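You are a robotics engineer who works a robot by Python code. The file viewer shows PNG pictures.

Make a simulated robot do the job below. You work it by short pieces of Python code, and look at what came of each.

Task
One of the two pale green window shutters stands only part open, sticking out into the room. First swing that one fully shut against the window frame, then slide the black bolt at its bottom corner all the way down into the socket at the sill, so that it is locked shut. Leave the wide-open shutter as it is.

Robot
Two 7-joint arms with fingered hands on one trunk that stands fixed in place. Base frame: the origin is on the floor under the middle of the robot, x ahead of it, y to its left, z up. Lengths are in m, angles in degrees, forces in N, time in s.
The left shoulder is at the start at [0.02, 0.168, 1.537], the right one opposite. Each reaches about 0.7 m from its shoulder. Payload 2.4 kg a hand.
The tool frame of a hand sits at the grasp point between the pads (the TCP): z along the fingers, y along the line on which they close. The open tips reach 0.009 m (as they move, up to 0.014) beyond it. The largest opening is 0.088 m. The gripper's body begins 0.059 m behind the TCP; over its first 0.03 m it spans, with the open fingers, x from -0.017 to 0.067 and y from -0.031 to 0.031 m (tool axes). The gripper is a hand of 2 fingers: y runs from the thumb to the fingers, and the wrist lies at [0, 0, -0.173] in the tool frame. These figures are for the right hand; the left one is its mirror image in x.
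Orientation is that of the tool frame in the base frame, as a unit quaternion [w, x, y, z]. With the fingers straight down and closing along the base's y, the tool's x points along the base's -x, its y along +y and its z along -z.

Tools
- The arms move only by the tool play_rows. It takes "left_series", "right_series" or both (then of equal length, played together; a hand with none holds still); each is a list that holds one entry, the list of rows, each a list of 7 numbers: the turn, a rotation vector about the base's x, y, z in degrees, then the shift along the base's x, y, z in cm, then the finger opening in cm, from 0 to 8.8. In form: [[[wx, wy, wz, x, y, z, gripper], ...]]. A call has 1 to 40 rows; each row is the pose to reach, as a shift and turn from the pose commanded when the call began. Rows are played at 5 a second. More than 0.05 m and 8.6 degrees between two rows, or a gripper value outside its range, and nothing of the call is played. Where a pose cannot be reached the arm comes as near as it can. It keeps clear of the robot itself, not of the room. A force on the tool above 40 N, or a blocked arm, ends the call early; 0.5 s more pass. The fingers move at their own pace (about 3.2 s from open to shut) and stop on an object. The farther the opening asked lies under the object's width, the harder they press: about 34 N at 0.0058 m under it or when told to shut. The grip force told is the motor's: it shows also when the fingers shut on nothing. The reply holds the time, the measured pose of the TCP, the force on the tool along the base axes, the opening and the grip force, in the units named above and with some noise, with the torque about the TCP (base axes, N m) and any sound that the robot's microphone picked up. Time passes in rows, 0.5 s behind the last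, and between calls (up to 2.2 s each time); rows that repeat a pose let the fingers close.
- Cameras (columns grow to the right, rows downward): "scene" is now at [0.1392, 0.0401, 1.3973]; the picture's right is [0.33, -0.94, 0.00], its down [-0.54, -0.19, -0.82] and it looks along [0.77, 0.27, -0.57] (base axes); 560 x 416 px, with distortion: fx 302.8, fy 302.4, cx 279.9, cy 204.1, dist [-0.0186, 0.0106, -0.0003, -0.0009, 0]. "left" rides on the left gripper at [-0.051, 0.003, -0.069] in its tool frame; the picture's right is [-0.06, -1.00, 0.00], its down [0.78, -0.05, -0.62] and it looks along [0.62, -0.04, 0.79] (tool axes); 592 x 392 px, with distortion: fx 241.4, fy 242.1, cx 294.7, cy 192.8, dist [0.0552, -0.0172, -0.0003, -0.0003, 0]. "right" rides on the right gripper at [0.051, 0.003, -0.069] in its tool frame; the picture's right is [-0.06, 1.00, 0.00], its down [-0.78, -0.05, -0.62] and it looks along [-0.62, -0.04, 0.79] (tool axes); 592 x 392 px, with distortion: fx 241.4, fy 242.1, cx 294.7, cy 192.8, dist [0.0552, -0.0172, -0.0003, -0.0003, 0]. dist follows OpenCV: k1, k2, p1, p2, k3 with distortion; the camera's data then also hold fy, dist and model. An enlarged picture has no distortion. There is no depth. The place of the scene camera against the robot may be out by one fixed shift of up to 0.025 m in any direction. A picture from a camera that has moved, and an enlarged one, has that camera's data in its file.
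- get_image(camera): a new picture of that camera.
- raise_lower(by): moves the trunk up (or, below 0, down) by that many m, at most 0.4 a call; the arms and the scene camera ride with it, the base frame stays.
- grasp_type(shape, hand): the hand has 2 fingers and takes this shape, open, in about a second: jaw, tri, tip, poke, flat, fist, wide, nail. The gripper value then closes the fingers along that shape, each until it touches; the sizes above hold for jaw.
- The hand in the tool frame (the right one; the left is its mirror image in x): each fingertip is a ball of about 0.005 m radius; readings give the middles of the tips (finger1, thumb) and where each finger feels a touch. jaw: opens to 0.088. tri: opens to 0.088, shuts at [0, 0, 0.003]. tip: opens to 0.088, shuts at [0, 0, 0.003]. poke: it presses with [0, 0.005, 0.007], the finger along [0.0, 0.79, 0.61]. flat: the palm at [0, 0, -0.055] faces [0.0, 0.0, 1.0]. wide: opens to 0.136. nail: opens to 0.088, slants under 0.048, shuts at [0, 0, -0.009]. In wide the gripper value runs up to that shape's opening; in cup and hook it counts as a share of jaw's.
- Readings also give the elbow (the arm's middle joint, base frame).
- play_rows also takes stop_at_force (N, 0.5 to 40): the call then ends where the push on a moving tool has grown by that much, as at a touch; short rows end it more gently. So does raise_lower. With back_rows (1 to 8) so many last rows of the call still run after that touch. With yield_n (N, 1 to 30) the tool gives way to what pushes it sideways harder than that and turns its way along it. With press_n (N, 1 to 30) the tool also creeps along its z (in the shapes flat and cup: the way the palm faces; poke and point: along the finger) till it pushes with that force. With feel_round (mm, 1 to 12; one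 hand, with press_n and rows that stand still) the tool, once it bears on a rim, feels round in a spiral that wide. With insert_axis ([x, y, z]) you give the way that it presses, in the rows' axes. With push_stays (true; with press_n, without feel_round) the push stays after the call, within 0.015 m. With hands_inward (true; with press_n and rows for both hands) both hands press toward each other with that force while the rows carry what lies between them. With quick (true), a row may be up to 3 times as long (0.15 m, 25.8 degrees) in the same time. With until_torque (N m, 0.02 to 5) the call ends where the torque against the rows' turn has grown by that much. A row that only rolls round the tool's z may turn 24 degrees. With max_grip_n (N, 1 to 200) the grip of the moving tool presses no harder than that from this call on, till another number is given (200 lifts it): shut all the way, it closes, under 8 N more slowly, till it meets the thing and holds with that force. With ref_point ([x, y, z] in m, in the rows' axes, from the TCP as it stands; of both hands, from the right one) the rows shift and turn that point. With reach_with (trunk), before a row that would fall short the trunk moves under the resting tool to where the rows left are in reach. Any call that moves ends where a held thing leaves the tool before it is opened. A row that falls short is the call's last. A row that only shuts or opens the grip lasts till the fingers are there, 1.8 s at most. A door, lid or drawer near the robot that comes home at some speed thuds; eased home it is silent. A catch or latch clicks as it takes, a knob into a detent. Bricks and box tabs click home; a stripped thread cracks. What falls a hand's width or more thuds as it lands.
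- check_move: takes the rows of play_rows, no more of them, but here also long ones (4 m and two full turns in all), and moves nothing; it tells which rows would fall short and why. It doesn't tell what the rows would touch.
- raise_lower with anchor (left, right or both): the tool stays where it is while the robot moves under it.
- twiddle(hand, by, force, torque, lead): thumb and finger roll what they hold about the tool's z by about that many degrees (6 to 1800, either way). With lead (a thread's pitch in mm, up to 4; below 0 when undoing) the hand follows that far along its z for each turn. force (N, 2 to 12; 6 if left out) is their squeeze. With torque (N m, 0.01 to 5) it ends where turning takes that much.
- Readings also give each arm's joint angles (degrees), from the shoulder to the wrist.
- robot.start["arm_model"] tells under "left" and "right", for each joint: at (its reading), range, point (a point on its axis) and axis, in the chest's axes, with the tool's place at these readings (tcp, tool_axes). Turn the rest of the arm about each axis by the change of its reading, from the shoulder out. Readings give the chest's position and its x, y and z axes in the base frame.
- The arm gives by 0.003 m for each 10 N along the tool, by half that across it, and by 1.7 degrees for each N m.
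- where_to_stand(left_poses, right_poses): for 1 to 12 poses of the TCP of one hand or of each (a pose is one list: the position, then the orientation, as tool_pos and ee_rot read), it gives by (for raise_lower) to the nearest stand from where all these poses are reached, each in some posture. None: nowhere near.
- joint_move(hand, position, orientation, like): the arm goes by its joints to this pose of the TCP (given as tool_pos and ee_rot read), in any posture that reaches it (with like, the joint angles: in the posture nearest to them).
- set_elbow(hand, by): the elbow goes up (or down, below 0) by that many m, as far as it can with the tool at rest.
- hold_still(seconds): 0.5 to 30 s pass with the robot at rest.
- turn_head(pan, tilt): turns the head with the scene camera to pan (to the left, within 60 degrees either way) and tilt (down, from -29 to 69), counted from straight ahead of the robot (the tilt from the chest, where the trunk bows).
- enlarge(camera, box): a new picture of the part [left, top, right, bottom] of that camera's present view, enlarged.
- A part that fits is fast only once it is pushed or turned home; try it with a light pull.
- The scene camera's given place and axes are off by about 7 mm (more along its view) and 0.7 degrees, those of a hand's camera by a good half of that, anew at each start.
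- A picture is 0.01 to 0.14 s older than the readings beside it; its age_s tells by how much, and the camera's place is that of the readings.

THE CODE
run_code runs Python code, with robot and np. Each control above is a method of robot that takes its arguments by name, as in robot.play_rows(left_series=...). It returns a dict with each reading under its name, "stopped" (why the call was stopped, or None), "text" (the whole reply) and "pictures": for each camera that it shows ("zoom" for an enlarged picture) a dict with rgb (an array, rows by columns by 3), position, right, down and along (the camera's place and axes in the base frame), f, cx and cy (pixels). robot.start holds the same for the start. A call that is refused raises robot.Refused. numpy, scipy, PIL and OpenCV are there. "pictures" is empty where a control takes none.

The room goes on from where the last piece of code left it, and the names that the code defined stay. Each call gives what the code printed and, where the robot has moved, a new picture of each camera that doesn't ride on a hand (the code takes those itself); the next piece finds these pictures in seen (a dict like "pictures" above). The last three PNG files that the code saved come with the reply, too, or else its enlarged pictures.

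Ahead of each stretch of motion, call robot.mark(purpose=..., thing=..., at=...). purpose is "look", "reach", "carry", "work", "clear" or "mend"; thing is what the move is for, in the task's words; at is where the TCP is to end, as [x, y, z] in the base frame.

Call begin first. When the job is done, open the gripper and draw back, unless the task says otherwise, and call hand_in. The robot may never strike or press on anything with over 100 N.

Request:
begin()

```text
The code runs in /workdir/runs/start0.
time: 0.0
left_tool_pos: [0.3405, 0.3697, 1.4469]
left_ee_rot: [0.0, 0.001, 1.0, -0.001]
left_ft_force: [0.2, 0.6, -0.2]
left_moment: [-0.01, 0.02, -0.02]
left_finger_gap: 0.0881
left_grasp_force: 0.1
left_shape: jaw
left_fingertips: [[0.0, 0.0488, 0.0031], [-0.0002, -0.05, 0.0036]]
left_joint angles: [-19.3, 117.9, 14.7, 97.8, -64.7, 80.2, -76.1]
left_elbow: [0.0896, 0.4027, 1.6536]
right_tool_pos: [0.4159, -0.0361, 1.5222]
right_ee_rot: [-0.001, 0.001, 1.0, 0.0]
right_ft_force: [-0.6, 0.0, -0.1]
right_moment: [-0.01, 0.0, 0.0]
right_finger_gap: 0.0879
right_grasp_force: 0.2
right_shape: jaw
right_fingertips: [[-0.0003, 0.0492, 0.0041], [-0.0001, -0.0483, 0.0033]]
right_joint angles: [102.0, 18.1, -73.1, 76.6, 96.8, -112.4, -28.4]
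right_elbow: [0.2768, -0.2278, 1.599]
trunk travel left (down, up): [-0.765, 0.085]
chest position: [0.0053, 0.0017, 1.5361]
chest axes: [[1.0, 0.0002, -0.0039], [-0.0002, 1.0, -0.0013], [0.0039, 0.0013, 1.0]]
head pan, tilt: [19.4, 34.9]
at 0 s; pictures: scene
```

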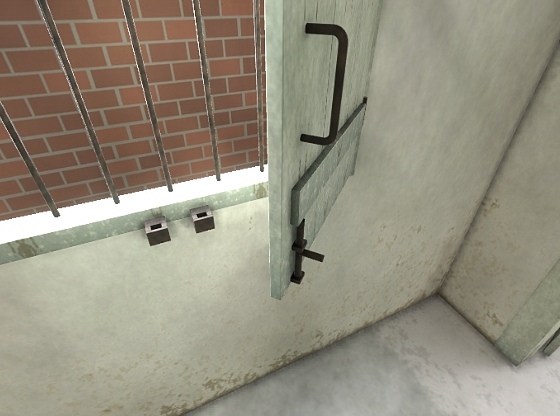

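```python
from PIL import Image
import json
def save(p,name,scale=1):
    im=Image.fromarray(np.asarray(p['rgb']).astype(np.uint8))
    if scale!=1: im=im.resize((int(im.width*scale),int(im.height*scale)),Image.LANCZOS)
    im.save(name)
def info(p):
    return {k:(np.round(v,4).tolist() if not isinstance(v,str) else v) for k,v in p.items() if k!='rgb'}
print(robot.start.keys())
S0=robot.start['pictures']['scene']; print(info(S0))
save(S0,'s0.png',2)
for c in ['left','right']:
    r=robot.get_image(camera=c); p=r['pictures'][c]; print(info(p)); save(p,c+'0.png',2)
    globals()[c+'0']=p
print(robot.start['arm_model'])
```

```text
dict_keys(['stopped', 'text', 'time', 'left_tool_pos', 'left_ee_rot', 'left_ft_force', 'left_moment', 'left_finger_gap', 'left_grasp_force', 'left_shape', 'left_fingertips', 'left_joint angles', 'left_elbow', 'right_tool_pos', 'right_ee_rot', 'right_ft_force', 'right_moment', 'right_finger_gap', 'right_grasp_force', 'right_shape', 'right_fingertips', 'right_joint angles', 'right_elbow', 'trunk travel left (down, up)', 'chest position', 'chest axes', 'head pan, tilt', 'pictures', 'arm_model'])
{'position': [0.1392, 0.0401, 1.3973], 'right': [0.3317, -0.9434, 0.0002], 'down': [-0.5418, -0.1907, -0.8186], 'along': [0.7723, 0.2714, -0.5744], 'f': 302.8, 'cx': 279.9, 'cy': 204.1, 'fy': 302.4, 'dist': [-0.0186, 0.0106, -0.0003, -0.0009, 0.0], 'model': 'radial', 'age_s': 0.04}
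{'position': [0.393, 0.3726, 1.5158], 'right': [0.0624, -0.9981, 0.0029], 'down': [-0.7835, -0.0472, 0.6196], 'along': [-0.6182, -0.0409, -0.785], 'f': 241.4, 'cx': 294.7, 'cy': 192.8, 'fy': 242.1, 'dist': [0.0552, -0.0172, -0.0003, -0.0003, 0.0], 'model': 'radial', 'age_s': 0.043}
{'position': [0.3653, -0.0322, 1.5921], 'right': [0.0642, 0.998, -0.002], 'down': [0.7856, -0.0492, 0.6168], 'along': [0.6154, -0.0411, -0.7871], 'f': 241.4, 'cx': 294.7, 'cy': 192.8, 'fy': 242.1, 'dist': [0.0552, -0.0172, -0.0003, -0.0003, 0.0], 'model': 'radial', 'age_s': 0.029}
{'left': {'at': [-19.31, 117.86, 14.67, 97.76, -64.7, 80.21, -76.11], 'range': [[-66.0, 170.0], [-23.0, 147.0], [-147.0, 147.0], [2.0, 144.0], [-164.0, 164.0], [-115.0, 115.0], [-172.0, 172.0]], 'point': [[0.0152, 0.1017, 0.0005], [0.0152, 0.1658, 0.0006], [0.0277, 0.2375, 0.0365], [0.0838, 0.4015, 0.1174], [0.1681, 0.4062, 0.1159], [0.3306, 0.3661, 0.088], [0.331, 0.3662, 0.033]], 'axis': [[0.0, -1.0, -0.0013], [0.9448, 0.0004, -0.3277], [-0.1531, -0.8835, -0.4427], [-0.041, 0.4532, -0.8904], [-0.9577, 0.2363, 0.1644], [0.2401, 0.9707, 0.003], [-0.0062, -0.0016, 1.0]], 'slides': [False, False, False, False, False, False, False], 'tcp': [0.3317, 0.3664, -0.0851], 'tool_axes': [[-1.0, 0.0, -0.0062], [0.0, 1.0, 0.0016], [0.0062, 0.0016, -1.0]]}, 'right': {'at': [102.02, 18.07, -73.15, 76.56, 96.83, -112.35, -28.37], 'range': [[-66.0, 170.0], [-23.0, 147.0], [-147.0, 147.0], [2.0, 144.0], [-164.0, 164.0], [-115.0, 115.0], [-172.0, 172.0]], 'point': [[0.0152, -0.1057, 0.0003], [0.0152, -0.1698, 0.0002], [0.0906, -0.195, 0.0164], [0.2728, -0.2288, 0.0639], [0.3312, -0.178, 0.0978], [0.4056, -0.0401, 0.163], [0.406, -0.04, 0.108]], 'axis': [[0.0, -1.0, -0.0013], [0.2113, 0.0013, -0.9774], [0.9292, -0.3104, 0.2005], [-0.2901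, -0.2768, 0.9161], [0.4385, 0.8124, 0.3844], [0.8791, -0.4767, 0.0045], [0.0061, 0.0018, -1.0]], 'slides': [False, False, False, False, False, False, False], 'tcp': [0.4067, -0.0398, -0.0101], 'tool_axes': [[-1.0, 0.0018, -0.0061], [0.0018, 1.0, 0.0018], [0.0061, 0.0018, -1.0]]}}
at 0 s; pictures: s0.png, left0.png, right0.png
```

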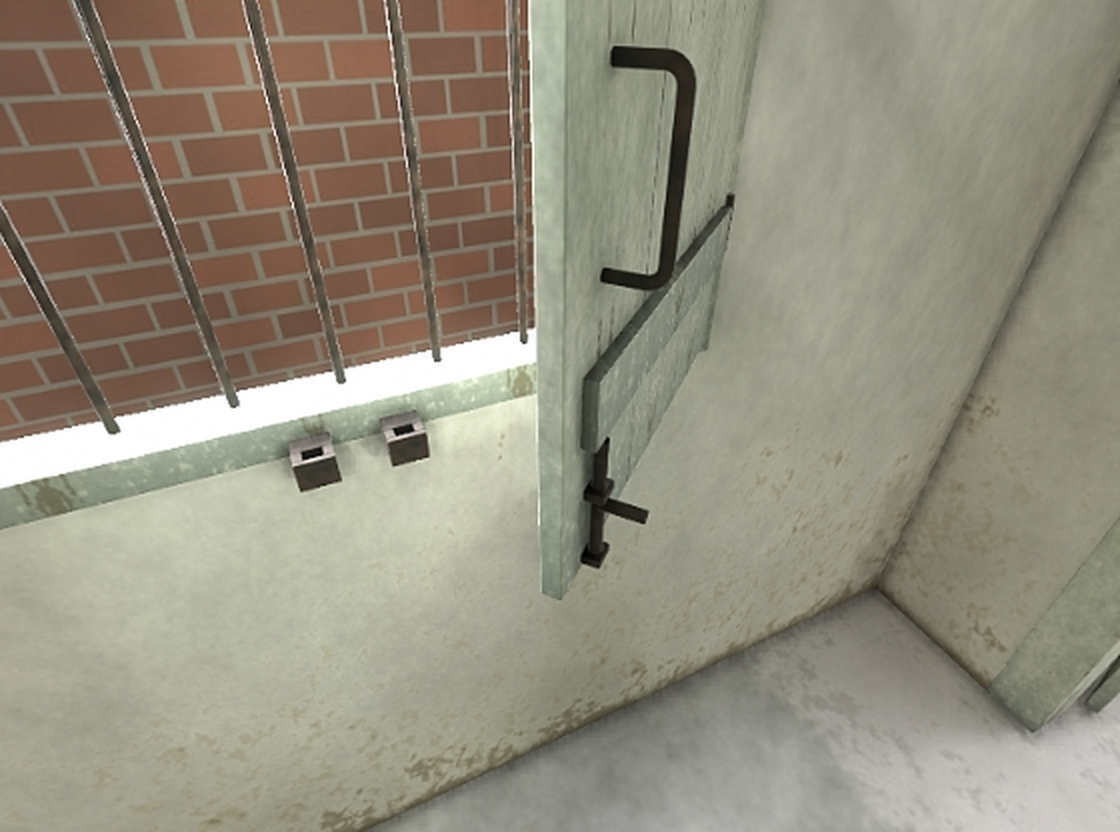

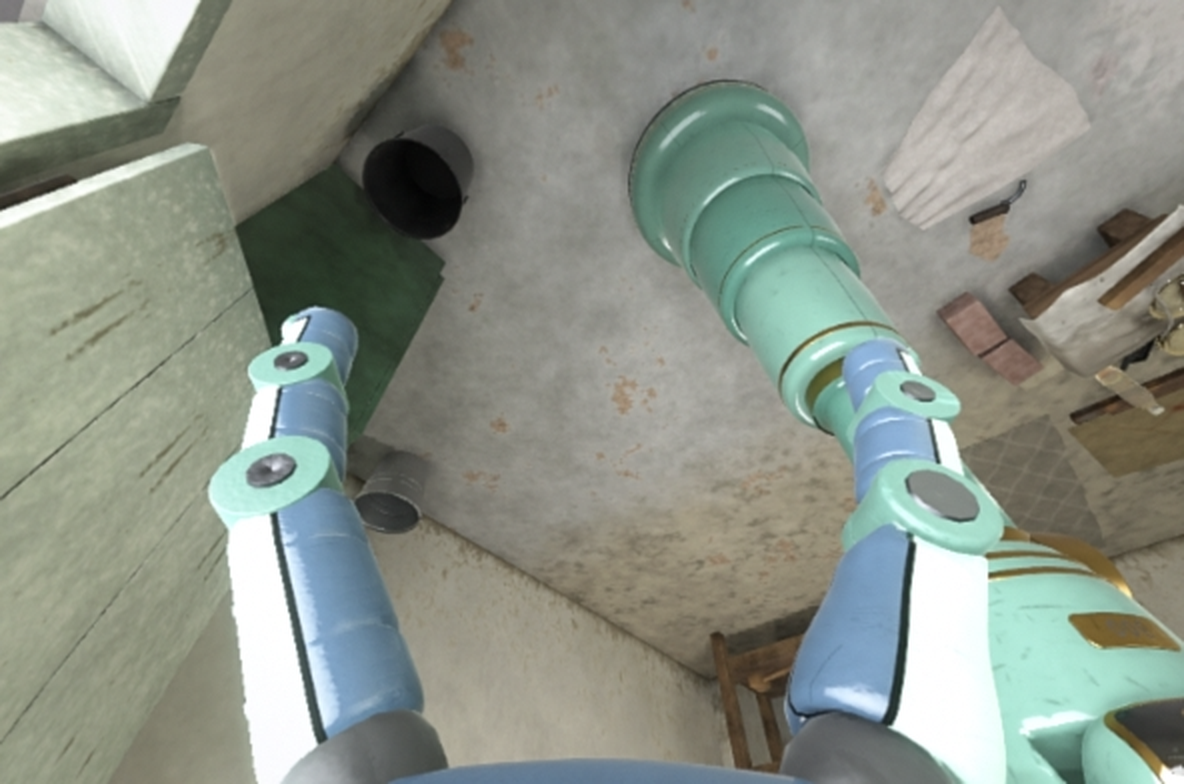

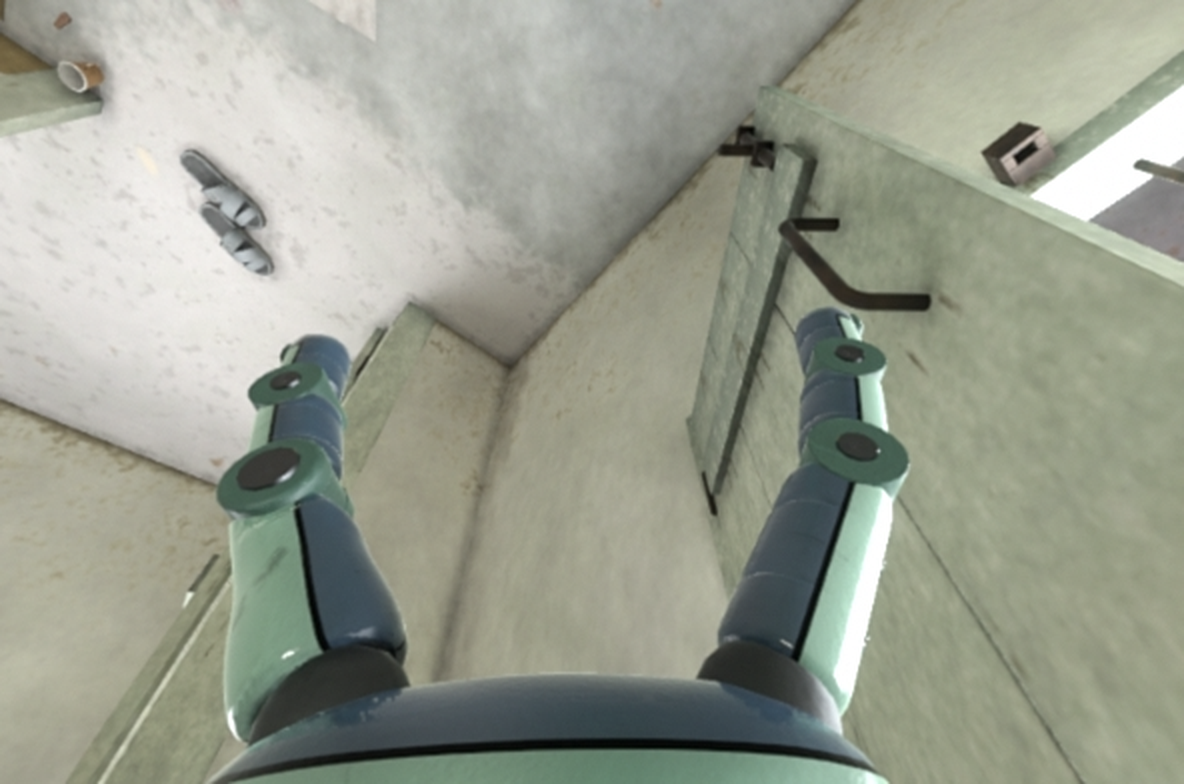

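```python
Z={}
def zoom(cam,box,name):
    r=robot.enlarge(camera=cam,box=box); p=r['pictures']['zoom']; Z[name]=p; save(p,name+'.png'); print(name,p['rgb'].shape,info(p)); return p
zoom('scene',[250,190,350,310],'zs_bolt')
zoom('right',[340,30,480,170],'zr_bolt')
zoom('scene',[130,190,240,260],'zs_sock')
```

```text
zs_bolt (414, 560, 3) {'position': [0.1392, 0.0401, 1.3973], 'right': [0.3317, -0.9434, 0.0002], 'down': [-0.5418, -0.1907, -0.8186], 'along': [0.7723, 0.2714, -0.5744], 'f': 1038.9, 'cx': 210.5, 'cy': 48.3, 'age_s': 0.04}
zr_bolt (393, 592, 3) {'position': [0.3653, -0.0322, 1.5921], 'right': [0.0642, 0.998, -0.002], 'down': [0.7856, -0.0492, 0.6168], 'along': [0.6154, -0.0411, -0.7871], 'f': 693.4, 'cx': -27.4, 'cy': 455.9, 'age_s': 0.029}
zs_sock (414, 560, 3) {'position': [0.1392, 0.0401, 1.3973], 'right': [0.3317, -0.9434, 0.0002], 'down': [-0.5418, -0.1907, -0.8186], 'along': [0.7723, 0.2714, -0.5744], 'f': 1534.3, 'cx': 761.9, 'cy': 100.2, 'age_s': 0.04}
at 0 s; pictures: zs_bolt.png, zr_bolt.png, zs_sock.png
```

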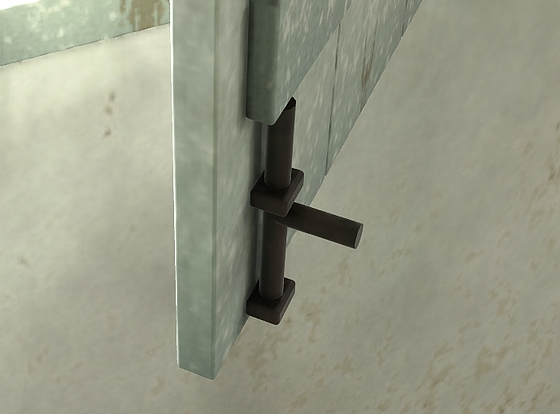

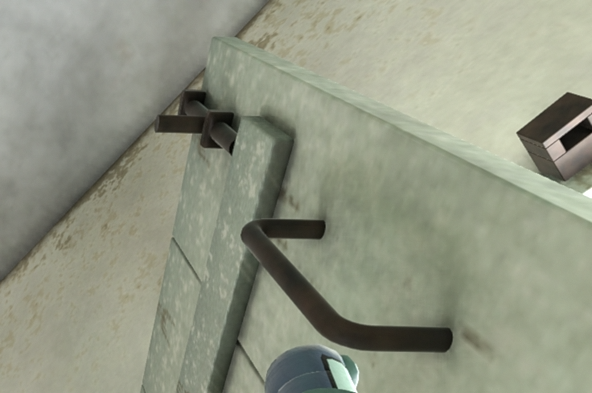

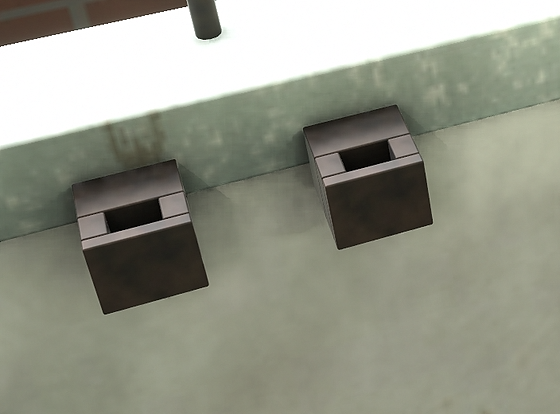

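```python
zoom('scene',[270,10,390,190],'zs_handle')
zoom('right',[470,40,560,110],'zr_sock')
zoom('right',[310,180,410,280],'zr_hinge')
```

```text
zs_handle (414, 560, 3) {'position': [0.1392, 0.0401, 1.3973], 'right': [0.3317, -0.9434, 0.0002], 'down': [-0.5418, -0.1907, -0.8186], 'along': [0.7723, 0.2714, -0.5744], 'f': 689.5, 'cx': 164.6, 'cy': 445.6, 'age_s': 0.04}
zr_sock (393, 592, 3) {'position': [0.3653, -0.0322, 1.5921], 'right': [0.0642, 0.998, -0.002], 'down': [0.7856, -0.0492, 0.6168], 'along': [0.6154, -0.0411, -0.7871], 'f': 1394.2, 'cx': -929.4, 'cy': 849.9, 'age_s': 0.029}
zr_hinge (393, 592, 3) {'position': [0.3653, -0.0322, 1.5921], 'right': [0.0642, 0.998, -0.002], 'down': [0.7856, -0.0492, 0.6168], 'along': [0.6154, -0.0411, -0.7871], 'f': 955.6, 'cx': 40.1, 'cy': 50.4, 'age_s': 0.029}
at 0 s; pictures: zs_handle.png, zr_sock.png, zr_hinge.png
```

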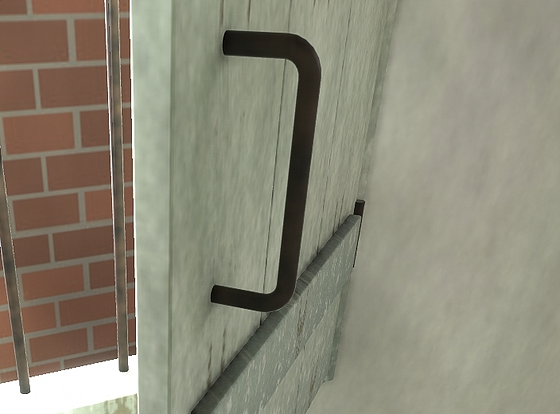

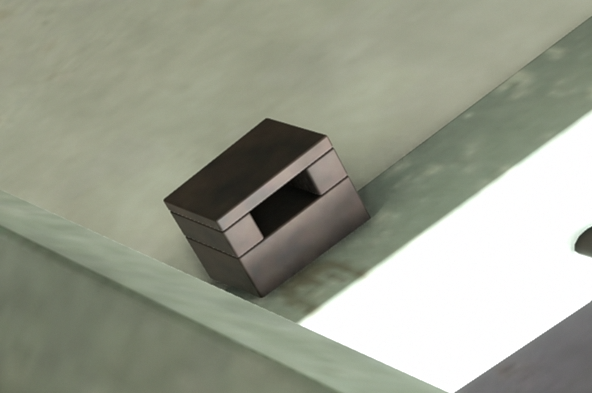

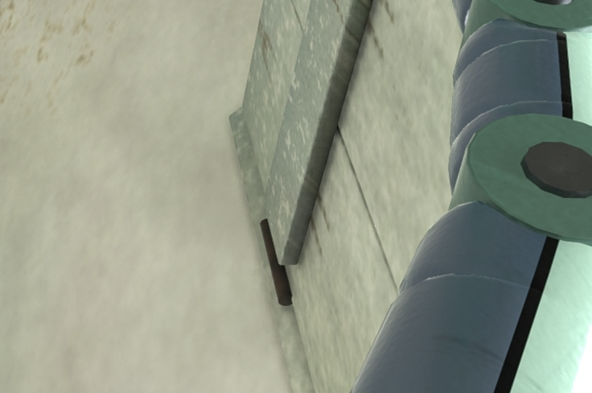

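```python
import cv2
def ray(p,u,v):
    if 'dist' in p and p['dist'] is not None:
        K=np.array([[p['f'],0,p['cx']],[0,p.get('fy',p['f']),p['cy']],[0,0,1]])
        x,y=cv2.undistortPoints(np.array([[[u,v]]],float),K,np.array(p['dist'],float))[0,0]
    else:
        x,y=(u-p['cx'])/p['f'],(v-p['cy'])/p['f']
    d=np.array(p['along'])+x*np.array(p['right'])+y*np.array(p['down'])
    return np.array(p['position'],float),d/np.linalg.norm(d)
def tri(*obs):
    A=np.zeros((3,3));b=np.zeros(3);R=[]
    for p,u,v in obs:
        o,d=ray(p,u,v);M=np.eye(3)-np.outer(d,d);A+=M;b+=M@o;R.append((o,d))
    X=np.linalg.solve(A,b)
    return X,[float(np.linalg.norm(np.cross(X-o,d))) for o,d in R]
def proj(p,X):
    X=np.asarray(X)-np.array(p['position']);x=X@p['right']/(X@p['along']);y=X@p['down']/(X@p['along'])
    if 'dist' in p and p['dist'] is not None:
        k1,k2,p1,p2,k3=p['dist'];r2=x*x+y*y;s=1+k1*r2+k2*r2*r2
        x,y=x*s+2*p1*x*y+p2*(r2+2*x*x),y*s+p1*(r2+2*y*y)+2*p2*x*y
    return np.array([p['cx']+p['f']*x,p['cy']+p.get('fy',p['f'])*y])
pairs={
'handle_top_root':[('zs_handle',226,43),('zr_bolt',449,340)],
'handle_bot_root':[('zs_handle',213,294),('zr_bolt',323,229.5)],
'handle_top_corner':[('zs_handle',305,52),('zr_bolt',339,333)],
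'handle_bot_corner':[('zs_handle',281,298),('zr_bolt',252,232)],
'peg_tip':[('zs_bolt',358,236),('zr_bolt',157,124)],
'corner_in':[('zs_bolt',213,379),('zr_bolt',213,38)],
'hinge_top':[('zs_handle',360,202),('zr_hinge',286,302)],
'batten_hinge_top':[('zs_handle',361,216),('zr_hinge',281,264)],
'sockL_front_top_l':[('zs_sock',82,249),('zr_sock',329,136)],
'sockL_front_top_r':[('zs_sock',191,222),('zr_sock',218,221)],
'sockL_front_bot_l':[('zs_sock',104,314),('zr_sock',267,118)],
'sockL_front_bot_r':[('zs_sock',209,286),('zr_sock',164,201)],
'sockL_back_top_l':[('zs_sock',72,185),('zr_sock',370,216)],
'sockL_back_top_r':[('zs_sock',175,159),('zr_sock',262,297)],
'sockR_front_top_l':[('zs_sock',325,186),('zr_sock',329,136)],
'sockR_front_top_r':[('zs_sock',423,161),('zr_sock',218,221)],
'sockR_front_bot_l':[('zs_sock',338,249),('zr_sock',267,118)],
'sockR_front_bot_r':[('zs_sock',433,224),('zr_sock',164,201)],
'sockR_back_top_l':[('zs_sock',303,128),('zr_sock',370,216)],
'sockR_back_top_r':[('zs_sock',397,104),('zr_sock',262,297)],
}
P={}
for k,v in pairs.items():
    X,e=tri(*[(Z[n],u,w) for n,u,w in v]);P[k]=X;print(k,X.round(4),np.round(e,4))
```

```text
handle_top_root [0.4997 0.1352 1.3656] [0.0013 0.0013]
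handle_bot_root [0.5047 0.1387 1.2396] [0.0002 0.0002]
handle_top_corner [0.4957 0.0965 1.3632] [0.0022 0.0022]
handle_bot_corner [0.5017 0.0996 1.2444] [0.0009 0.0009]
peg_tip [0.4955 0.0924 1.0411] [0.0015 0.0015]
corner_in [0.455  0.1501 0.9585] [0.0005 0.0005]
hinge_top [0.8985 0.094  1.1936] [0.0028 0.0028]
batten_hinge_top [0.8645 0.0886 1.1893] [0.0028 0.0028]
sockL_front_top_l [0.519  0.479  0.9623] [0.0055 0.0055]
sockL_front_top_r [0.5502 0.4471 0.9622] [0.0047 0.0047]
sockL_front_bot_l [0.5196 0.4795 0.9238] [0.0054 0.0054]
sockL_front_bot_r [0.5516 0.4486 0.923 ] [0.0045 0.0045]
sockL_back_top_l [0.5508 0.509  0.9657] [0.0059 0.0059]
sockL_back_top_r [0.5822 0.4778 0.9661] [0.0052 0.0052]
sockR_front_top_l [0.4892 0.3476 1.0767] [0.0258 0.0258]
sockR_front_top_r [0.5127 0.3219 1.0778] [0.0262 0.0262]
sockR_front_bot_l [0.4888 0.3472 1.0478] [0.0256 0.0256]
sockR_front_bot_r [0.5129 0.3221 1.0483] [0.0262 0.0262]
sockR_back_top_l [0.5155 0.3733 1.0773] [0.0253 0.0253]
sockR_back_top_r [0.5393 0.3476 1.0788] [0.0258 0.0258]
at 0 s; pictures: none, as the robot has not moved
```

```python
from scipy.spatial.transform import Rotation as Rot, Slerp
from scipy.optimize import least_squares
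def onz(p,u,v,z):
    o,d=ray(p,u,v);return o+d*(z-o[2])/d[2]
# wall direction from horizontal lines
for nm,p,a,b,z in [('sill lower',S0,(0,264.5),(267,197),0.93),('sill upper',S0,(0,244.5),(267,181.5),0.97),('floor',S0,(181,415),(438,293),0.0),('floor r',right0,(430,0),(256,182),0.0),('floor l',left0,(224,0),(172,70),0.0)]:
    A=onz(p,*a,z);B=onz(p,*b,z);d=B-A;print(nm,A.round(3),B.round(3),np.degrees(np.arctan2(d[1],d[0])).round(1))
# batten top edge
for nm,p,a,b,z in [('batten',S0,(299,190.5),(364.5,105),1.17),('batten r',right0,(402,80),(357,246),1.17)]:
    A=onz(p,*a,z);B=onz(p,*b,z);d=B-A;print(nm,A.round(3),B.round(3),np.degrees(np.arctan2(d[1],d[0])).round(1))
# wide-open shutter bottom edge in left camera
for uv in [(104,74),(135,170),(75,50),(88,50)]:
    print(uv,onz(left0,*uv,0.96).round(3))
def toolR(yaw,pitch,roll=0):
    y,p=np.radians([yaw,pitch]);z=np.array([np.cos(y)*np.cos(p),np.sin(y)*np.cos(p),-np.sin(p)]);yy=np.array([-np.sin(y),np.cos(y),0]);x=np.cross(yy,z)
    return Rot.from_matrix(np.c_[x,yy,z])*Rot.from_euler('z',roll,degrees=True)
def q2R(q): return Rot.from_quat([q[1],q[2],q[3],q[0]])
def R2q(R): q=R.as_quat();return [q[3],q[0],q[1],q[2]]
cmdP=np.array(robot.start['left_tool_pos']);cmdR=q2R(robot.start['left_ee_rot'])
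def mkrows(poses,P0=None,R0=None):
    P0=cmdP if P0 is None else P0;R0=cmdR if R0 is None else R0
    return [[*(R*R0.inv()).as_rotvec(degrees=True).tolist(),*((np.array(p)-P0)*100).tolist(),float(g)] for p,R,g in poses]
H=np.array([0.885,0.10,0])
def swing(p,a): return H+Rot.from_euler('z',-a,degrees=True).apply(np.array(p)-H)
hb=np.array([0.499,0.098,1.305])
for yaw,pitch in [(55,15),(45,15),(45,25),(35,20)]:
    R=toolR(yaw,pitch);z=R.apply([0,0,1])
    poses=[([0.37,0.15,1.34],toolR(yaw*0.6,40),5),(hb-0.07*z,R,4.5),(hb,R,4.5)]+[(swing(hb,a),toolR(yaw-a,pitch),4.5) for a in (10,20,30,39)]
    r=robot.check_move(left_series=[mkrows(poses)]);print(yaw,pitch,r['text'])
```

```text
sill lower [0.363 0.742 0.93 ] [0.788 0.306 0.93 ] -45.7
sill upper [0.383 0.741 0.97 ] [0.804 0.311 0.97 ] -45.5
floor [0.483 0.584 0.   ] [ 1.485 -0.441  0.   ] -45.6
floor r [0.424 0.645 0.   ] [ 1.48  -0.421  0.   ] -45.3
floor l [0.357 0.707 0.   ] [0.031 1.035 0.   ] 134.8
batten [0.485 0.133 1.17 ] [0.916 0.092 1.17 ] -5.5
batten r [0.478 0.132 1.17 ] [0.885 0.1   1.17 ] -4.5
(104, 74) [0.242 0.755 0.96 ]
(135, 170) [0.007 0.774 0.96 ]
(75, 50) [0.281 0.792 0.96 ]
(88, 50) [0.283 0.767 0.96 ]
55 15 left hand would fall short: row 1, 2, 3, 4, 5, 6, 7 (row 1: joint 1, 2 at its end (1 is at the shoulder); short by 0.017 m and 4.0 degrees; another posture of the arm reaches the last pose; with reach_with the robot looks for a place from which the rows are in reach)
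left fingertips at the last pose, as now bent (base frame): [[0.571, 0.388, 1.306], [0.599, 0.293, 1.306]]
45 15 left hand would fall short: row 1, 2, 3, 4, 5, 6, 7 (row 1: joint 1, 2 at its end (1 is at the shoulder); short by 0.01 m and 2.0 degrees; another posture of the arm reaches the last pose; with reach_with the robot looks for a place from which the rows are in reach)
left fingertips at the last pose, as now bent (base frame): [[0.58, 0.389, 1.306], [0.59, 0.291, 1.306]]
45 25 left hand would fall short: row 1, 2, 3, 4, 5, 6, 7 (row 1: joint 1, 2 at its end (1 is at the shoulder); short by 0.01 m and 2.0 degrees; another posture of the arm reaches the last pose; with reach_with the robot looks for a place from which the rows are in reach)
left fingertips at the last pose, as now bent (base frame): [[0.58, 0.389, 1.305], [0.59, 0.291, 1.305]]
35 20 left hand would fall short: row 1, 2, 3, 4, 5, 6, 7 (row 1: joint 1, 2 at its end (1 is at the shoulder); short by 0.003 m and 1.0 degrees; another posture of the arm reaches the last pose; with reach_with the robot looks for a place from which the rows are in reach)
left fingertips at the last pose, as now bent (base frame): [[0.588, 0.389, 1.306], [0.582, 0.29, 1.306]]
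at 0 s; pictures: scene
```

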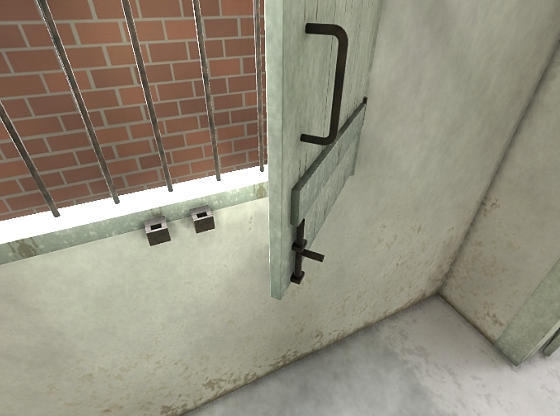

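```python
AM=robot.start['arm_model']
chest=np.array(robot.start['chest position']);CA=np.array(robot.start['chest axes']).T
def fk(q,side='left',dz=0,allp=False):
    m=AM[side];R=np.eye(3);t=np.zeros(3);pts=[]
    for i in range(7):
        p=np.array(m['point'][i]);a=np.array(m['axis'][i]);a=a/np.linalg.norm(a)
        pts.append(R@p+t)
        Ri=Rot.from_rotvec(a*np.radians(q[i]-m['at'][i])).as_matrix()
        t=t+R@(p-Ri@p);R=R@Ri
    T=R@np.array(m['tcp'])+t;Rt=R@np.array(m['tool_axes']).T
    c=chest+[0,0,dz]
    if allp: return c+CA@T,Rot.from_matrix(CA@Rt),np.array([c+CA@p for p in pts])
    return c+CA@T,Rot.from_matrix(CA@Rt)
q0=np.array(AM['left']['at']);rng=np.array(AM['left']['range'])
print(fk(q0,allp=True)[0],fk(q0,allp=True)[2].round(3))
def ik(p,R,qi,dz=0,w=0.0002,qref=None):
    qref=qi if qref is None else qref
    def f(q):
        T,Rt=fk(q,dz=dz);return np.r_[(T-p)*10,(Rt*R.inv()).as_rotvec()*2,w*(q-qref)]
    s=least_squares(f,np.clip(qi,rng[:,0]+2.1,rng[:,1]-2.1),bounds=(rng[:,0]+2,rng[:,1]-2))
    return s.x,np.linalg.norm(s.fun[:3])/10,np.degrees(np.linalg.norm(s.fun[3:6])/2)
rs=np.random.RandomState(0)
for yaw,pitch in [(45,15),(30,15)]:
    R=toolR(yaw,pitch);z=R.apply([0,0,1]);p=hb-0.07*z
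    print(yaw,pitch,p.round(3))
    for k in range(12):
        qi=q0 if k==0 else rs.uniform(rng[:,0],rng[:,1])
        q,e,er=ik(p,R,qi,w=0.00002)
        if e<0.002 and er<1: print('  ',q.round(0),fk(q,allp=True)[2][[3,5]].round(3).tolist())
```

```text
[0.33659483 0.36805571 1.44923005] [[0.02  0.103 1.536]
 [0.02  0.168 1.536]
 [0.033 0.239 1.572]
 [0.089 0.403 1.653]
 [0.174 0.408 1.651]
 [0.336 0.368 1.622]
 [0.336 0.368 1.567]]
45 15 [0.451 0.05  1.323]
   [  86.   -1. -122.   83. -144.  113.   46.] [[0.289, 0.14, 1.502], [0.333, -0.068, 1.368]]
   [  38.   -1.  -58.   83.  -47. -108.  170.] [[0.197, 0.139, 1.331], [0.333, -0.068, 1.368]]
   [ 29.  -8. -45.  83. -61. -98. 163.] [[0.165, 0.111, 1.313], [0.333, -0.068, 1.368]]
   [ 19. -21. -28.  83. -80. -82. 157.] [[0.124, 0.059, 1.31], [0.333, -0.068, 1.368]]
   [ 19. -20. -29.  83. -79. -83. 157.] [[0.126, 0.062, 1.309], [0.333, -0.068, 1.368]]
30 15 [0.44  0.064 1.323]
   [  62.   18.  -95.  101.   -9. -113. -165.] [[0.255, 0.224, 1.411], [0.296, -0.019, 1.368]]
   [  9. -15. -27. 101. 111.  67. -37.] [[0.083, 0.086, 1.285], [0.296, -0.019, 1.368]]
   [  7. -19. -24. 101. 108.  62. -38.] [[0.074, 0.068, 1.289], [0.296, -0.019, 1.368]]
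   [  38.   14.  -66.  101.  -36. -103.  170.] [[0.196, 0.208, 1.333], [0.296, -0.019, 1.368]]
   [ 26.   6. -51. 101. -50. -92. 158.] [[0.153, 0.176, 1.299], [0.296, -0.019, 1.368]]
   [  6. -21. -22. 101. 106.  61. -39.] [[0.071, 0.062, 1.291], [0.296, -0.019, 1.368]]
   [ 15.  -5. -37. 101. 119.  79. -31.] [[0.111, 0.128, 1.283], [0.296, -0.019, 1.368]]
at 0 s; pictures: none, as the robot has not moved
```

```python
from scipy.optimize import minimize
mid=rng.mean(1);half=(rng[:,1]-rng[:,0])/2
def ikc(p,R,qi,dz=0):
    def f(q):
        T,Rt=fk(q,dz=dz);return np.r_[(T-p)*30,(Rt*R.inv()).as_rotvec()*6,0.1*((q-mid)/half)**3]
    s=least_squares(f,np.clip(qi,rng[:,0]+1.1,rng[:,1]-1.1),bounds=(rng[:,0]+1,rng[:,1]-1))
    return s.x,np.linalg.norm(s.fun[:3])/30,np.degrees(np.linalg.norm(s.fun[3:6])/6)
qs=np.array([80,25,-110,90,-135,90,-20.])
for dz in (0,-0.1,-0.2):
  for yaw,pitch in [(20,30),(30,30),(40,30),(30,40)]:
    print('dz',dz,'yaw',yaw,'pitch',pitch)
    q=qs
    R=toolR(yaw,pitch);z=R.apply([0,0,1])
    for p,Rr in [(hb-0.05*z,R),(hb,R),(swing(hb,20),toolR(yaw-20,pitch)),(swing(hb,40),toolR(yaw-40,pitch))]:
        q,e,er=ikc(p,Rr,q,dz);print('   ',q.round(0),round(e,4),round(er,1),fk(q,dz=dz,allp=True)[2][[3,5]].round(2).tolist())
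pg=swing([0.496,0.10,1.04],40.5);print(pg)
for dz in (-0.2,-0.28,-0.35):
  for yaw,pitch in [(44,30),(35,30),(44,40)]:
    for d in (0,0.055):
        q,e,er=ikc(pg-[0,0,d],toolR(yaw,pitch),qs,dz);print(dz,yaw,pitch,d,q.round(0),round(e,4),round(er,1),fk(q,dz=dz,allp=True)[2][[3,5]].round(2).tolist())
```

```text
dz 0 yaw 20 pitch 30
    [  98.   20. -126.  109. -149.   87.   37.] 0.0 0.0 [[0.28, 0.24, 1.56], [0.32, 0.03, 1.42]]
    [  91.   21. -123.   97. -154.   79.   31.] 0.0 0.0 [[0.28, 0.24, 1.53], [0.36, 0.05, 1.39]]
    [  30.   42.  -33.   97. -163.   50.  -51.] 0.0009 0.7 [[0.15, 0.34, 1.36], [0.37, 0.23, 1.39]]
    [  54.   41.  -38.   41.  -82.   39. -144.] 0.0001 0.0 [[0.21, 0.33, 1.43], [0.45, 0.4, 1.39]]
dz 0 yaw 30 pitch 30
    [  99.   12. -127.  101. -139.   91.   43.] 0.0 0.0 [[0.29, 0.2, 1.56], [0.33, 0.0, 1.42]]
    [  92.   15. -124.   91. -146.   84.   36.] 0.0 0.0 [[0.29, 0.22, 1.53], [0.37, 0.02, 1.39]]
    [  99.   43. -133.   97. -163.   50.   23.] 0.0035 2.8 [[0.23, 0.34, 1.55], [0.38, 0.2, 1.4]]
    [  90.   45. -134.   53. -131.  -10.  -25.] 0.0001 0.0 [[0.23, 0.35, 1.52], [0.44, 0.37, 1.39]]
dz 0 yaw 40 pitch 30
    [  98.    6. -126.   92. -130.   94.   45.] 0.0 0.0 [[0.29, 0.17, 1.56], [0.35, -0.03, 1.42]]
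    [  92.   10. -124.   83. -138.   89.   39.] 0.0 0.0 [[0.29, 0.19, 1.53], [0.38, 0.0, 1.39]]
    [  92.   42. -124.   96. -163.   62.   24.] 0.0001 0.1 [[0.24, 0.33, 1.53], [0.38, 0.18, 1.39]]
    [  58.   49.  -64.   60. -128.   22.  -68.] 0.0 0.0 [[0.19, 0.36, 1.44], [0.44, 0.35, 1.39]]
dz 0 yaw 30 pitch 40
    [  99.   17. -120.  100. -132.   86.   34.] 0.0 0.0 [[0.28, 0.23, 1.56], [0.35, 0.01, 1.45]]
    [  91.   19. -118.   90. -139.   80.   27.] 0.0 0.0 [[0.28, 0.23, 1.53], [0.38, 0.03, 1.42]]
    [  71.   51.  -89.   95. -153.   56.  -14.] 0.0 0.0 [[0.2, 0.36, 1.48], [0.39, 0.21, 1.42]]
    [  67.   47.  -72.   49.  -89.   31. -108.] 0.0 0.0 [[0.21, 0.35, 1.46], [0.46, 0.37, 1.42]]
dz -0.1 yaw 20 pitch 30
    [ 112.   24. -119.  115. -136.   88.   29.] 0.0 0.0 [[0.26, 0.25, 1.52], [0.32, 0.03, 1.42]]
    [ 104.   26. -117.  105. -143.   82.   22.] 0.0 0.0 [[0.27, 0.26, 1.49], [0.36, 0.05, 1.39]]
    [  67.   59.  -69.  105. -150.   54.  -31.] 0.0 0.0 [[0.17, 0.38, 1.38], [0.37, 0.23, 1.39]]
    [  68.   51.  -56.   55.  -81.   41. -124.] 0.0 0.0 [[0.2, 0.36, 1.38], [0.45, 0.4, 1.39]]
dz -0.1 yaw 30 pitch 30
    [ 115.   15. -123.  107. -126.   91.   36.] 0.0 0.0 [[0.27, 0.21, 1.53], [0.33, 0.0, 1.42]]
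    [ 107.   19. -121.   99. -135.   87.   29.] 0.0 0.0 [[0.28, 0.23, 1.5], [0.37, 0.02, 1.39]]
    [  81.   56.  -88.  106. -154.   62.  -13.] 0.0 0.0 [[0.19, 0.38, 1.41], [0.37, 0.2, 1.39]]
    [ 74.  56. -73.  64. -95.  30. -96.] 0.0 0.0 [[0.19, 0.38, 1.4], [0.44, 0.37, 1.39]]
dz -0.1 yaw 40 pitch 30
    [ 115.    8. -124.   98. -118.   94.   39.] 0.0 0.0 [[0.27, 0.18, 1.53], [0.35, -0.03, 1.42]]
    [ 107.   12. -123.   92. -126.   91.   34.] 0.0 0.0 [[0.28, 0.2, 1.5], [0.38, 0.0, 1.39]]
    [  91.   51. -101.  104. -153.   71.    1.] 0.0 0.0 [[0.21, 0.36, 1.44], [0.38, 0.18, 1.39]]
    [  76.   56.  -77.   70. -120.   31.  -64.] 0.0 0.0 [[0.19, 0.38, 1.4], [0.44, 0.35, 1.39]]
dz -0.1 yaw 30 pitch 40
    [ 114.   19. -116.  104. -119.   87.   26.] 0.0 0.0 [[0.27, 0.23, 1.53], [0.35, 0.01, 1.45]]
    [ 106.   21. -115.   96. -126.   84.   21.] 0.0 0.0 [[0.27, 0.24, 1.5], [0.38, 0.03, 1.42]]
    [  87.   54.  -90.  101. -138.   64.  -21.] 0.0 0.0 [[0.2, 0.37, 1.43], [0.39, 0.21, 1.42]]
    [ 80.  52. -75.  58. -93.  43. -98.] 0.0 0.0 [[0.21, 0.36, 1.41], [0.46, 0.37, 1.42]]
dz -0.2 yaw 20 pitch 30
    [ 124.   26. -112.  112. -122.   88.   16.] 0.0 0.0 [[0.24, 0.26, 1.47], [0.32, 0.03, 1.42]]
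    [ 116.   27. -111.  104. -130.   84.   12.] 0.0 0.0 [[0.25, 0.27, 1.44], [0.36, 0.05, 1.39]]
    [  92.   59.  -81.  105. -132.   60.  -35.] 0.0 0.0 [[0.18, 0.39, 1.35], [0.37, 0.23, 1.39]]
    [  85.   52.  -64.   54.  -82.   50. -117.] 0.0 0.0 [[0.21, 0.37, 1.33], [0.45, 0.4, 1.39]]
dz -0.2 yaw 30 pitch 30
    [ 127.   17. -116.  105. -115.   91.   23.] 0.0 0.0 [[0.24, 0.22, 1.49], [0.33, 0.0, 1.42]]
    [ 119.   20. -116.   98. -123.   88.   19.] 0.0 0.0 [[0.26, 0.24, 1.45], [0.37, 0.02, 1.39]]
    [  99.   56.  -90.  105. -137.   67.  -21.] 0.0 0.0 [[0.19, 0.38, 1.36], [0.37, 0.2, 1.39]]
    [ 88.  56. -73.  64. -94.  43. -94.] 0.0 0.0 [[0.19, 0.38, 1.34], [0.44, 0.37, 1.39]]
dz -0.2 yaw 40 pitch 30
    [ 127.   10. -119.   95. -108.   95.   27.] 0.0 0.0 [[0.24, 0.19, 1.49], [0.35, -0.03, 1.42]]
    [ 120.   14. -119.   91. -116.   92.   24.] 0.0 0.0 [[0.26, 0.21, 1.46], [0.38, 0.0, 1.39]]
    [ 105.   51.  -99.  104. -138.   75.  -10.] 0.0 0.0 [[0.21, 0.36, 1.38], [0.38, 0.18, 1.39]]
    [  91.   56.  -79.   70. -111.   43.  -70.] 0.0 0.0 [[0.19, 0.38, 1.35], [0.44, 0.35, 1.39]]
dz -0.2 yaw 30 pitch 40
    [ 126.   20. -112.   98. -107.   89.   14.] 0.0 0.0 [[0.24, 0.23, 1.48], [0.35, 0.01, 1.45]]
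    [ 118.   22. -111.   94. -114.   86.   11.] 0.0 0.0 [[0.25, 0.24, 1.45], [0.38, 0.03, 1.42]]
    [ 103.   53.  -91.   99. -123.   71.  -29.] 0.0 0.0 [[0.2, 0.37, 1.38], [0.39, 0.21, 1.42]]
    [ 94.  50. -77.  54. -92.  55. -98.] 0.0 0.0 [[0.21, 0.36, 1.36], [0.46, 0.37, 1.42]]
[0.58920208 0.35263529 1.04      ]
-0.2 44 30 0 [  73.   24. -118.   35. -147.   45.   16.] 0.0 0.0 [[0.26, 0.25, 1.25], [0.48, 0.25, 1.13]]
-0.2 44 30 0.055 [  63.   14. -120.   12. -143.   32.   16.] 0.0127 1.5 [[0.25, 0.21, 1.2], [0.47, 0.25, 1.08]]
-0.2 35 30 0 [  74.   31. -116.   44. -156.   40.   17.] 0.0 0.0 [[0.25, 0.28, 1.26], [0.47, 0.27, 1.13]]
-0.2 35 30 0.055 [  63.   16. -122.   13. -147.   24.   17.] 0.0048 0.4 [[0.25, 0.22, 1.2], [0.46, 0.27, 1.07]]
-0.2 44 40 0 [  73.   24. -109.   30. -133.   43.   -4.] 0.0 0.0 [[0.26, 0.25, 1.25], [0.49, 0.26, 1.15]]
-0.2 44 40 0.055 [  65.   16. -110.   12. -130.   32.   -6.] 0.0136 1.6 [[0.26, 0.22, 1.21], [0.48, 0.26, 1.1]]
-0.28 44 30 0 [  85.   34. -113.   56. -147.   56.   10.] 0.0 0.0 [[0.26, 0.3, 1.22], [0.48, 0.25, 1.13]]
-0.28 44 30 0.055 [  77.   28. -116.   44. -148.   49.   16.] 0.0 0.0 [[0.26, 0.27, 1.19], [0.48, 0.25, 1.07]]
-0.28 35 30 0 [  83.   40. -109.   62. -153.   50.    6.] 0.0 0.0 [[0.24, 0.32, 1.22], [0.47, 0.27, 1.13]]
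-0.28 35 30 0.055 [  77.   34. -113.   51. -156.   43.   14.] 0.0 0.0 [[0.25, 0.3, 1.19], [0.47, 0.27, 1.07]]
-0.28 44 40 0 [  84.   34. -106.   51. -134.   55.   -5.] 0.0 0.0 [[0.26, 0.3, 1.22], [0.49, 0.26, 1.15]]
-0.28 44 40 0.055 [  77.   29. -108.   39. -135.   48.   -3.] 0.0 0.0 [[0.26, 0.27, 1.19], [0.49, 0.26, 1.1]]
-0.35 44 30 0 [  93.   39. -110.   63. -143.   62.    2.] 0.0 0.0 [[0.25, 0.32, 1.19], [0.48, 0.25, 1.13]]
-0.35 44 30 0.055 [  86.   36. -113.   58. -146.   58.    9.] 0.0 0.0 [[0.25, 0.3, 1.16], [0.48, 0.25, 1.07]]
-0.35 35 30 0 [  91.   44. -105.   69. -147.   56.   -4.] 0.0 0.0 [[0.23, 0.34, 1.18], [0.47, 0.27, 1.13]]
-0.35 35 30 0.055 [  85.   41. -108.   64. -151.   51.    4.] 0.0 0.0 [[0.24, 0.33, 1.16], [0.47, 0.27, 1.07]]
-0.35 44 40 0 [  92.   38. -104.   57. -131.   62.  -11.] 0.0 0.0 [[0.25, 0.31, 1.19], [0.49, 0.26, 1.15]]
-0.35 44 40 0.055 [  86.   35. -106.   52. -134.   57.   -6.] 0.0 0.0 [[0.26, 0.3, 1.16], [0.49, 0.26, 1.1]]
at 0 s; pictures: none, as the robot has not moved
```

```python
ud=np.array([np.cos(np.radians(-5)),np.sin(np.radians(-5)),0]);nd=np.array([-ud[1],ud[0],0])  # along shutter to hinge; nd toward outer side
E=np.array([0.455,0.145,0])
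def dshut(X):
    X=np.atleast_2d(X)-E;a=X@ud;b=X@nd
    return np.hypot(np.maximum(np.maximum(-a,a-0.44),0),np.maximum(np.maximum(-b,b-0.025),0))
def handpts(T,R,g=0.088):
    w=g/2+0.012
    L=[[x,y,z] for x in(-.012,.012) for y in(-w,w) for z in(0.01,-0.03)]+[[x,y,z] for x in(-.067,.017) for y in(-.031,.031) for z in(-0.059,-0.09)]+[[x,y,-0.173] for x in(-.035,.035) for y in(-.035,.035)]
    return T+R.apply(L)
def sim(qa,qb):
    A=fk(qa)[0];B=fk(qb)[0]
    for s in np.linspace(0,1,11):
        q=qa+(qb-qa)*s;T,R,pts=fk(q,allp=True);z=R.apply([0,0,1])
        print(round(s,1),T.round(3),'z',z.round(2),'wr',pts[5].round(2),'el',pts[3].round(2),'clr',dshut(handpts(T,R)).min().round(3),'dev',np.linalg.norm(np.cross(T-A,(B-A)/np.linalg.norm(B-A))).round(3))
for p,R in [(hb+[0,0,0.005]-0.08*toolR(35,35).apply([0,0,1]),toolR(35,35)),(np.array([0.40,0.07,1.335]),toolR(20,35)),(np.array([0.385,0.13,1.33]),toolR(10,40))]:
    q,e,er=ikc(p,R,qs);print(p,q.round(0),e,er);sim(q0,q)
```

```text
[0.44531919 0.0604123  1.35588611] [ 105.    9. -124.  102. -125.   92.   44.] 1.5247112621259505e-05 0.011811175008599848
0.0 [0.337 0.368 1.449] z [ 0.  0. -1.] wr [0.34 0.37 1.62] el [0.09 0.4  1.65] clr 0.176 dev 0.0
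0.1 [0.305 0.407 1.409] z [-0.01 -0.06 -1.  ] wr [0.31 0.42 1.58] el [0.06 0.43 1.61] clr 0.224 dev 0.054
0.2 [0.288 0.409 1.356] z [-0.03 -0.14 -0.99] wr [0.29 0.43 1.53] el [0.04 0.44 1.56] clr 0.236 dev 0.11
0.3 [0.289 0.377 1.303] z [-0.07 -0.22 -0.97] wr [0.3  0.41 1.47] el [0.05 0.44 1.51] clr 0.21 dev 0.153
0.4 [0.305 0.322 1.264] z [-0.12 -0.25 -0.96] wr [0.33 0.37 1.43] el [0.08 0.42 1.47] clr 0.158 dev 0.175
0.5 [0.327 0.255 1.245] z [-0.15 -0.22 -0.96] wr [0.35 0.29 1.41] el [0.13 0.4  1.44] clr 0.098 dev 0.175
0.6 [0.35  0.189 1.243] z [-0.14 -0.12 -0.98] wr [0.37 0.21 1.41] el [0.18 0.37 1.44] clr 0.052 dev 0.158
0.7 [0.37  0.134 1.254] z [-0.04  0.03 -1.  ] wr [0.38 0.13 1.43] el [0.23 0.33 1.46] clr 0.011 dev 0.132
0.8 [0.391 0.094 1.275] z [ 0.15  0.21 -0.97] wr [0.36 0.06 1.44] el [0.26 0.28 1.49] clr 0.04 dev 0.1
0.9 [0.416 0.071 1.308] z [ 0.41  0.37 -0.83] wr [0.35 0.01 1.45] el [0.28 0.23 1.54] clr 0.053 dev 0.057
1.0 [0.445 0.06  1.356] z [ 0.67  0.47 -0.57] wr [ 0.33 -0.02  1.46] el [0.29 0.19 1.59] clr 0.042 dev 0.0
[0.4   0.07  1.335] [ 103.   17. -128.  121. -140.   91.   46.] 4.0078570517642946e-05 0.018593625834797664
0.0 [0.337 0.368 1.449] z [ 0.  0. -1.] wr [0.34 0.37 1.62] el [0.09 0.4  1.65] clr 0.176 dev 0.0
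0.1 [0.303 0.405 1.408] z [-0.02 -0.02 -1.  ] wr [0.31 0.41 1.58] el [0.06 0.43 1.62] clr 0.224 dev 0.06
0.2 [0.282 0.406 1.355] z [-0.05 -0.07 -1.  ] wr [0.29 0.42 1.53] el [0.04 0.44 1.57] clr 0.237 dev 0.114
0.3 [0.279 0.376 1.305] z [-0.09 -0.11 -0.99] wr [0.29 0.4  1.48] el [0.05 0.44 1.52] clr 0.215 dev 0.152
0.4 [0.291 0.324 1.268] z [-0.11 -0.12 -0.99] wr [0.31 0.35 1.44] el [0.08 0.43 1.48] clr 0.169 dev 0.167
0.5 [0.311 0.262 1.248] z [-0.09 -0.09 -0.99] wr [0.33 0.28 1.42] el [0.12 0.41 1.45] clr 0.115 dev 0.161
0.6 [0.331 0.199 1.246] z [-0.03 -0.01 -1.  ] wr [0.34 0.2  1.42] el [0.16 0.38 1.45] clr 0.067 dev 0.139
0.7 [0.348 0.145 1.257] z [ 0.11  0.1  -0.99] wr [0.33 0.13 1.43] el [0.21 0.35 1.46] clr 0.041 dev 0.109
0.8 [0.364 0.105 1.275] z [ 0.31  0.2  -0.93] wr [0.31 0.07 1.44] el [0.25 0.31 1.49] clr 0.064 dev 0.076
0.9 [0.381 0.08  1.301] z [ 0.55  0.27 -0.79] wr [0.29 0.03 1.44] el [0.27 0.27 1.53] clr 0.078 dev 0.04
1.0 [0.4   0.07  1.335] z [ 0.77  0.28 -0.57] wr [0.27 0.02 1.43] el [0.28 0.22 1.58] clr 0.062 dev 0.0
[0.385 0.13  1.33 ] [  87.   46. -111.  133. -157.   87.   17.] 7.350073913275241e-05 0.028322454239733737
0.0 [0.337 0.368 1.449] z [ 0.  0. -1.] wr [0.34 0.37 1.62] el [0.09 0.4  1.65] clr 0.176 dev 0.0
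0.1 [0.307 0.406 1.418] z [-0.02  0.05 -1.  ] wr [0.31 0.4  1.59] el [0.06 0.42 1.63] clr 0.222 dev 0.052
0.2 [0.285 0.421 1.379] z [-0.04  0.08 -1.  ] wr [0.29 0.41 1.55] el [0.05 0.43 1.6 ] clr 0.245 dev 0.099
0.3 [0.276 0.415 1.339] z [-0.04  0.1  -0.99] wr [0.28 0.4  1.51] el [0.04 0.44 1.56] clr 0.244 dev 0.134
0.4 [0.28  0.391 1.304] z [-0.03  0.13 -0.99] wr [0.28 0.37 1.48] el [0.05 0.44 1.53] clr 0.223 dev 0.154
0.5 [0.296 0.355 1.28 ] z [ 0.03  0.16 -0.99] wr [0.29 0.33 1.45] el [0.07 0.43 1.5 ] clr 0.186 dev 0.156
0.6 [0.317 0.311 1.268] z [ 0.12  0.19 -0.97] wr [0.3  0.28 1.44] el [0.1  0.42 1.48] clr 0.141 dev 0.143
0.7 [0.341 0.262 1.27 ] z [ 0.26  0.22 -0.94] wr [0.3  0.22 1.43] el [0.13 0.41 1.47] clr 0.093 dev 0.116
0.8 [0.362 0.214 1.283] z [ 0.43  0.22 -0.88] wr [0.29 0.18 1.43] el [0.16 0.39 1.47] clr 0.057 dev 0.081
0.9 [0.377 0.169 1.304] z [ 0.6   0.2  -0.78] wr [0.27 0.13 1.44] el [0.2  0.37 1.49] clr 0.054 dev 0.041
1.0 [0.385 0.13  1.33 ] z [ 0.75  0.13 -0.64] wr [0.25 0.11 1.44] el [0.22 0.35 1.51] clr 0.069 dev 0.0
at 0 s; pictures: none, as the robot has not moved
```

```python
from scipy.interpolate import CubicSpline
from scipy.spatial.transform import RotationSpline
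def path(keys,n,ease=True):
    Ps=np.array([k[0] for k in keys],float);Rs=Rot.concatenate([k[1] for k in keys]);G=[k[2] for k in keys]
    d=np.r_[0,np.cumsum(np.linalg.norm(np.diff(Ps,axis=0),axis=1)+1e-6)];d/=d[-1]
    cs=CubicSpline(d,Ps,bc_type='natural');sl=Slerp(d,Rs)
    t=np.linspace(0,1,n+1)[1:]
    if ease:
        tt=np.linspace(0,1,501);v=np.minimum(1,np.minimum(tt,1-tt)/0.22+0.02);c=np.cumsum(v);c=(c-c[0])/(c[-1]-c[0]);t=np.interp(t,tt,c)
    return [(cs(s),sl(min(s,1.0)),float(np.interp(s,d,G))) for s in t]
Rg=toolR(35,35);zg=Rg.apply([0,0,1]);hg=np.array([0.499,0.098,1.305])
pre=hg-0.075*np.array([np.cos(np.radians(42)),np.sin(np.radians(42)),0])+[0,0,0.015]
print(pre)
cands={
'a':[(cmdP,cmdR,8.8),([0.335,0.335,1.35],toolR(0,80),8),([0.355,0.20,1.305],toolR(8,60),6),([0.395,0.085,1.31],toolR(24,43),4.5),(pre,Rg,4.0)],
'b':[(cmdP,cmdR,8.8),([0.33,0.365,1.36],toolR(0,85),8),([0.335,0.30,1.295],toolR(0,75),7),([0.355,0.19,1.29],toolR(8,60),5.5),([0.395,0.085,1.305],toolR(24,43),4.5),(pre,Rg,4.0)],
'c':[(cmdP,cmdR,8.8),([0.31,0.39,1.36],toolR(0,88),8),([0.315,0.32,1.28],toolR(0,80),7),([0.345,0.19,1.27],toolR(8,65),5.5),([0.395,0.085,1.30],toolR(24,45),4.5),(pre,Rg,4.0)],
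}
for k,keys in cands.items():
    ps=path(keys,22)
    ext=[(hg,Rg,4)]+[(swing(hg,a),toolR(35-a,35),4) for a in range(5,45,5)]
    print(k,'clr',min(dshut(handpts(p,R,g/100)).min() for p,R,g in ps).round(3))
    r=robot.check_move(left_series=[mkrows(ps+ext)]);print(r['text']);print([x for x in r if x not in('text','pictures')])
```

```text
[0.44326414 0.0478152  1.32      ]
a clr 0.06
left hand would fall short: row 15, 16, 17, 18, 19, 20, 21, 22, 23, 24, 25, 26, 27, 28, 29, 30, 31 (row 15: joint 1, 2 at its end (1 is at the shoulder); short by 0.014 m and 3.0 degrees; another posture of the arm reaches the last pose; with reach_with the robot looks for a place from which the rows are in reach)
left fingertips at the last pose, as now bent (base frame): [[0.593, 0.394, 1.305], [0.585, 0.295, 1.305]]
['stopped', 'left hand would fall short', 'left fingertips at the last pose, as now bent (base frame)']
b clr 0.06
left hand would fall short: row 15, 16, 17, 18, 19, 20, 21, 22, 23, 24, 25, 26, 27, 28, 29, 30, 31 (row 15: joint 1, 2 at its end (1 is at the shoulder); short by 0.009 m and 2.0 degrees; another posture of the arm reaches the last pose; with reach_with the robot looks for a place from which the rows are in reach)
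left fingertips at the last pose, as now bent (base frame): [[0.593, 0.394, 1.305], [0.585, 0.295, 1.305]]
['stopped', 'left hand would fall short', 'left fingertips at the last pose, as now bent (base frame)']
c clr 0.059
left hand would fall short: row 15, 16, 17, 18, 19, 20, 21, 22, 23, 24, 25, 26, 27, 28, 29, 30, 31 (row 15: joint 1, 2 at its end (1 is at the shoulder); short by 0.006 m and 1.0 degrees; another posture of the arm reaches the last pose; with reach_with the robot looks for a place from which the rows are in reach)
left fingertips at the last pose, as now bent (base frame): [[0.593, 0.394, 1.305], [0.585, 0.295, 1.305]]
['stopped', 'left hand would fall short', 'left fingertips at the last pose, as now bent (base frame)']
at 0 s; pictures: scene
```

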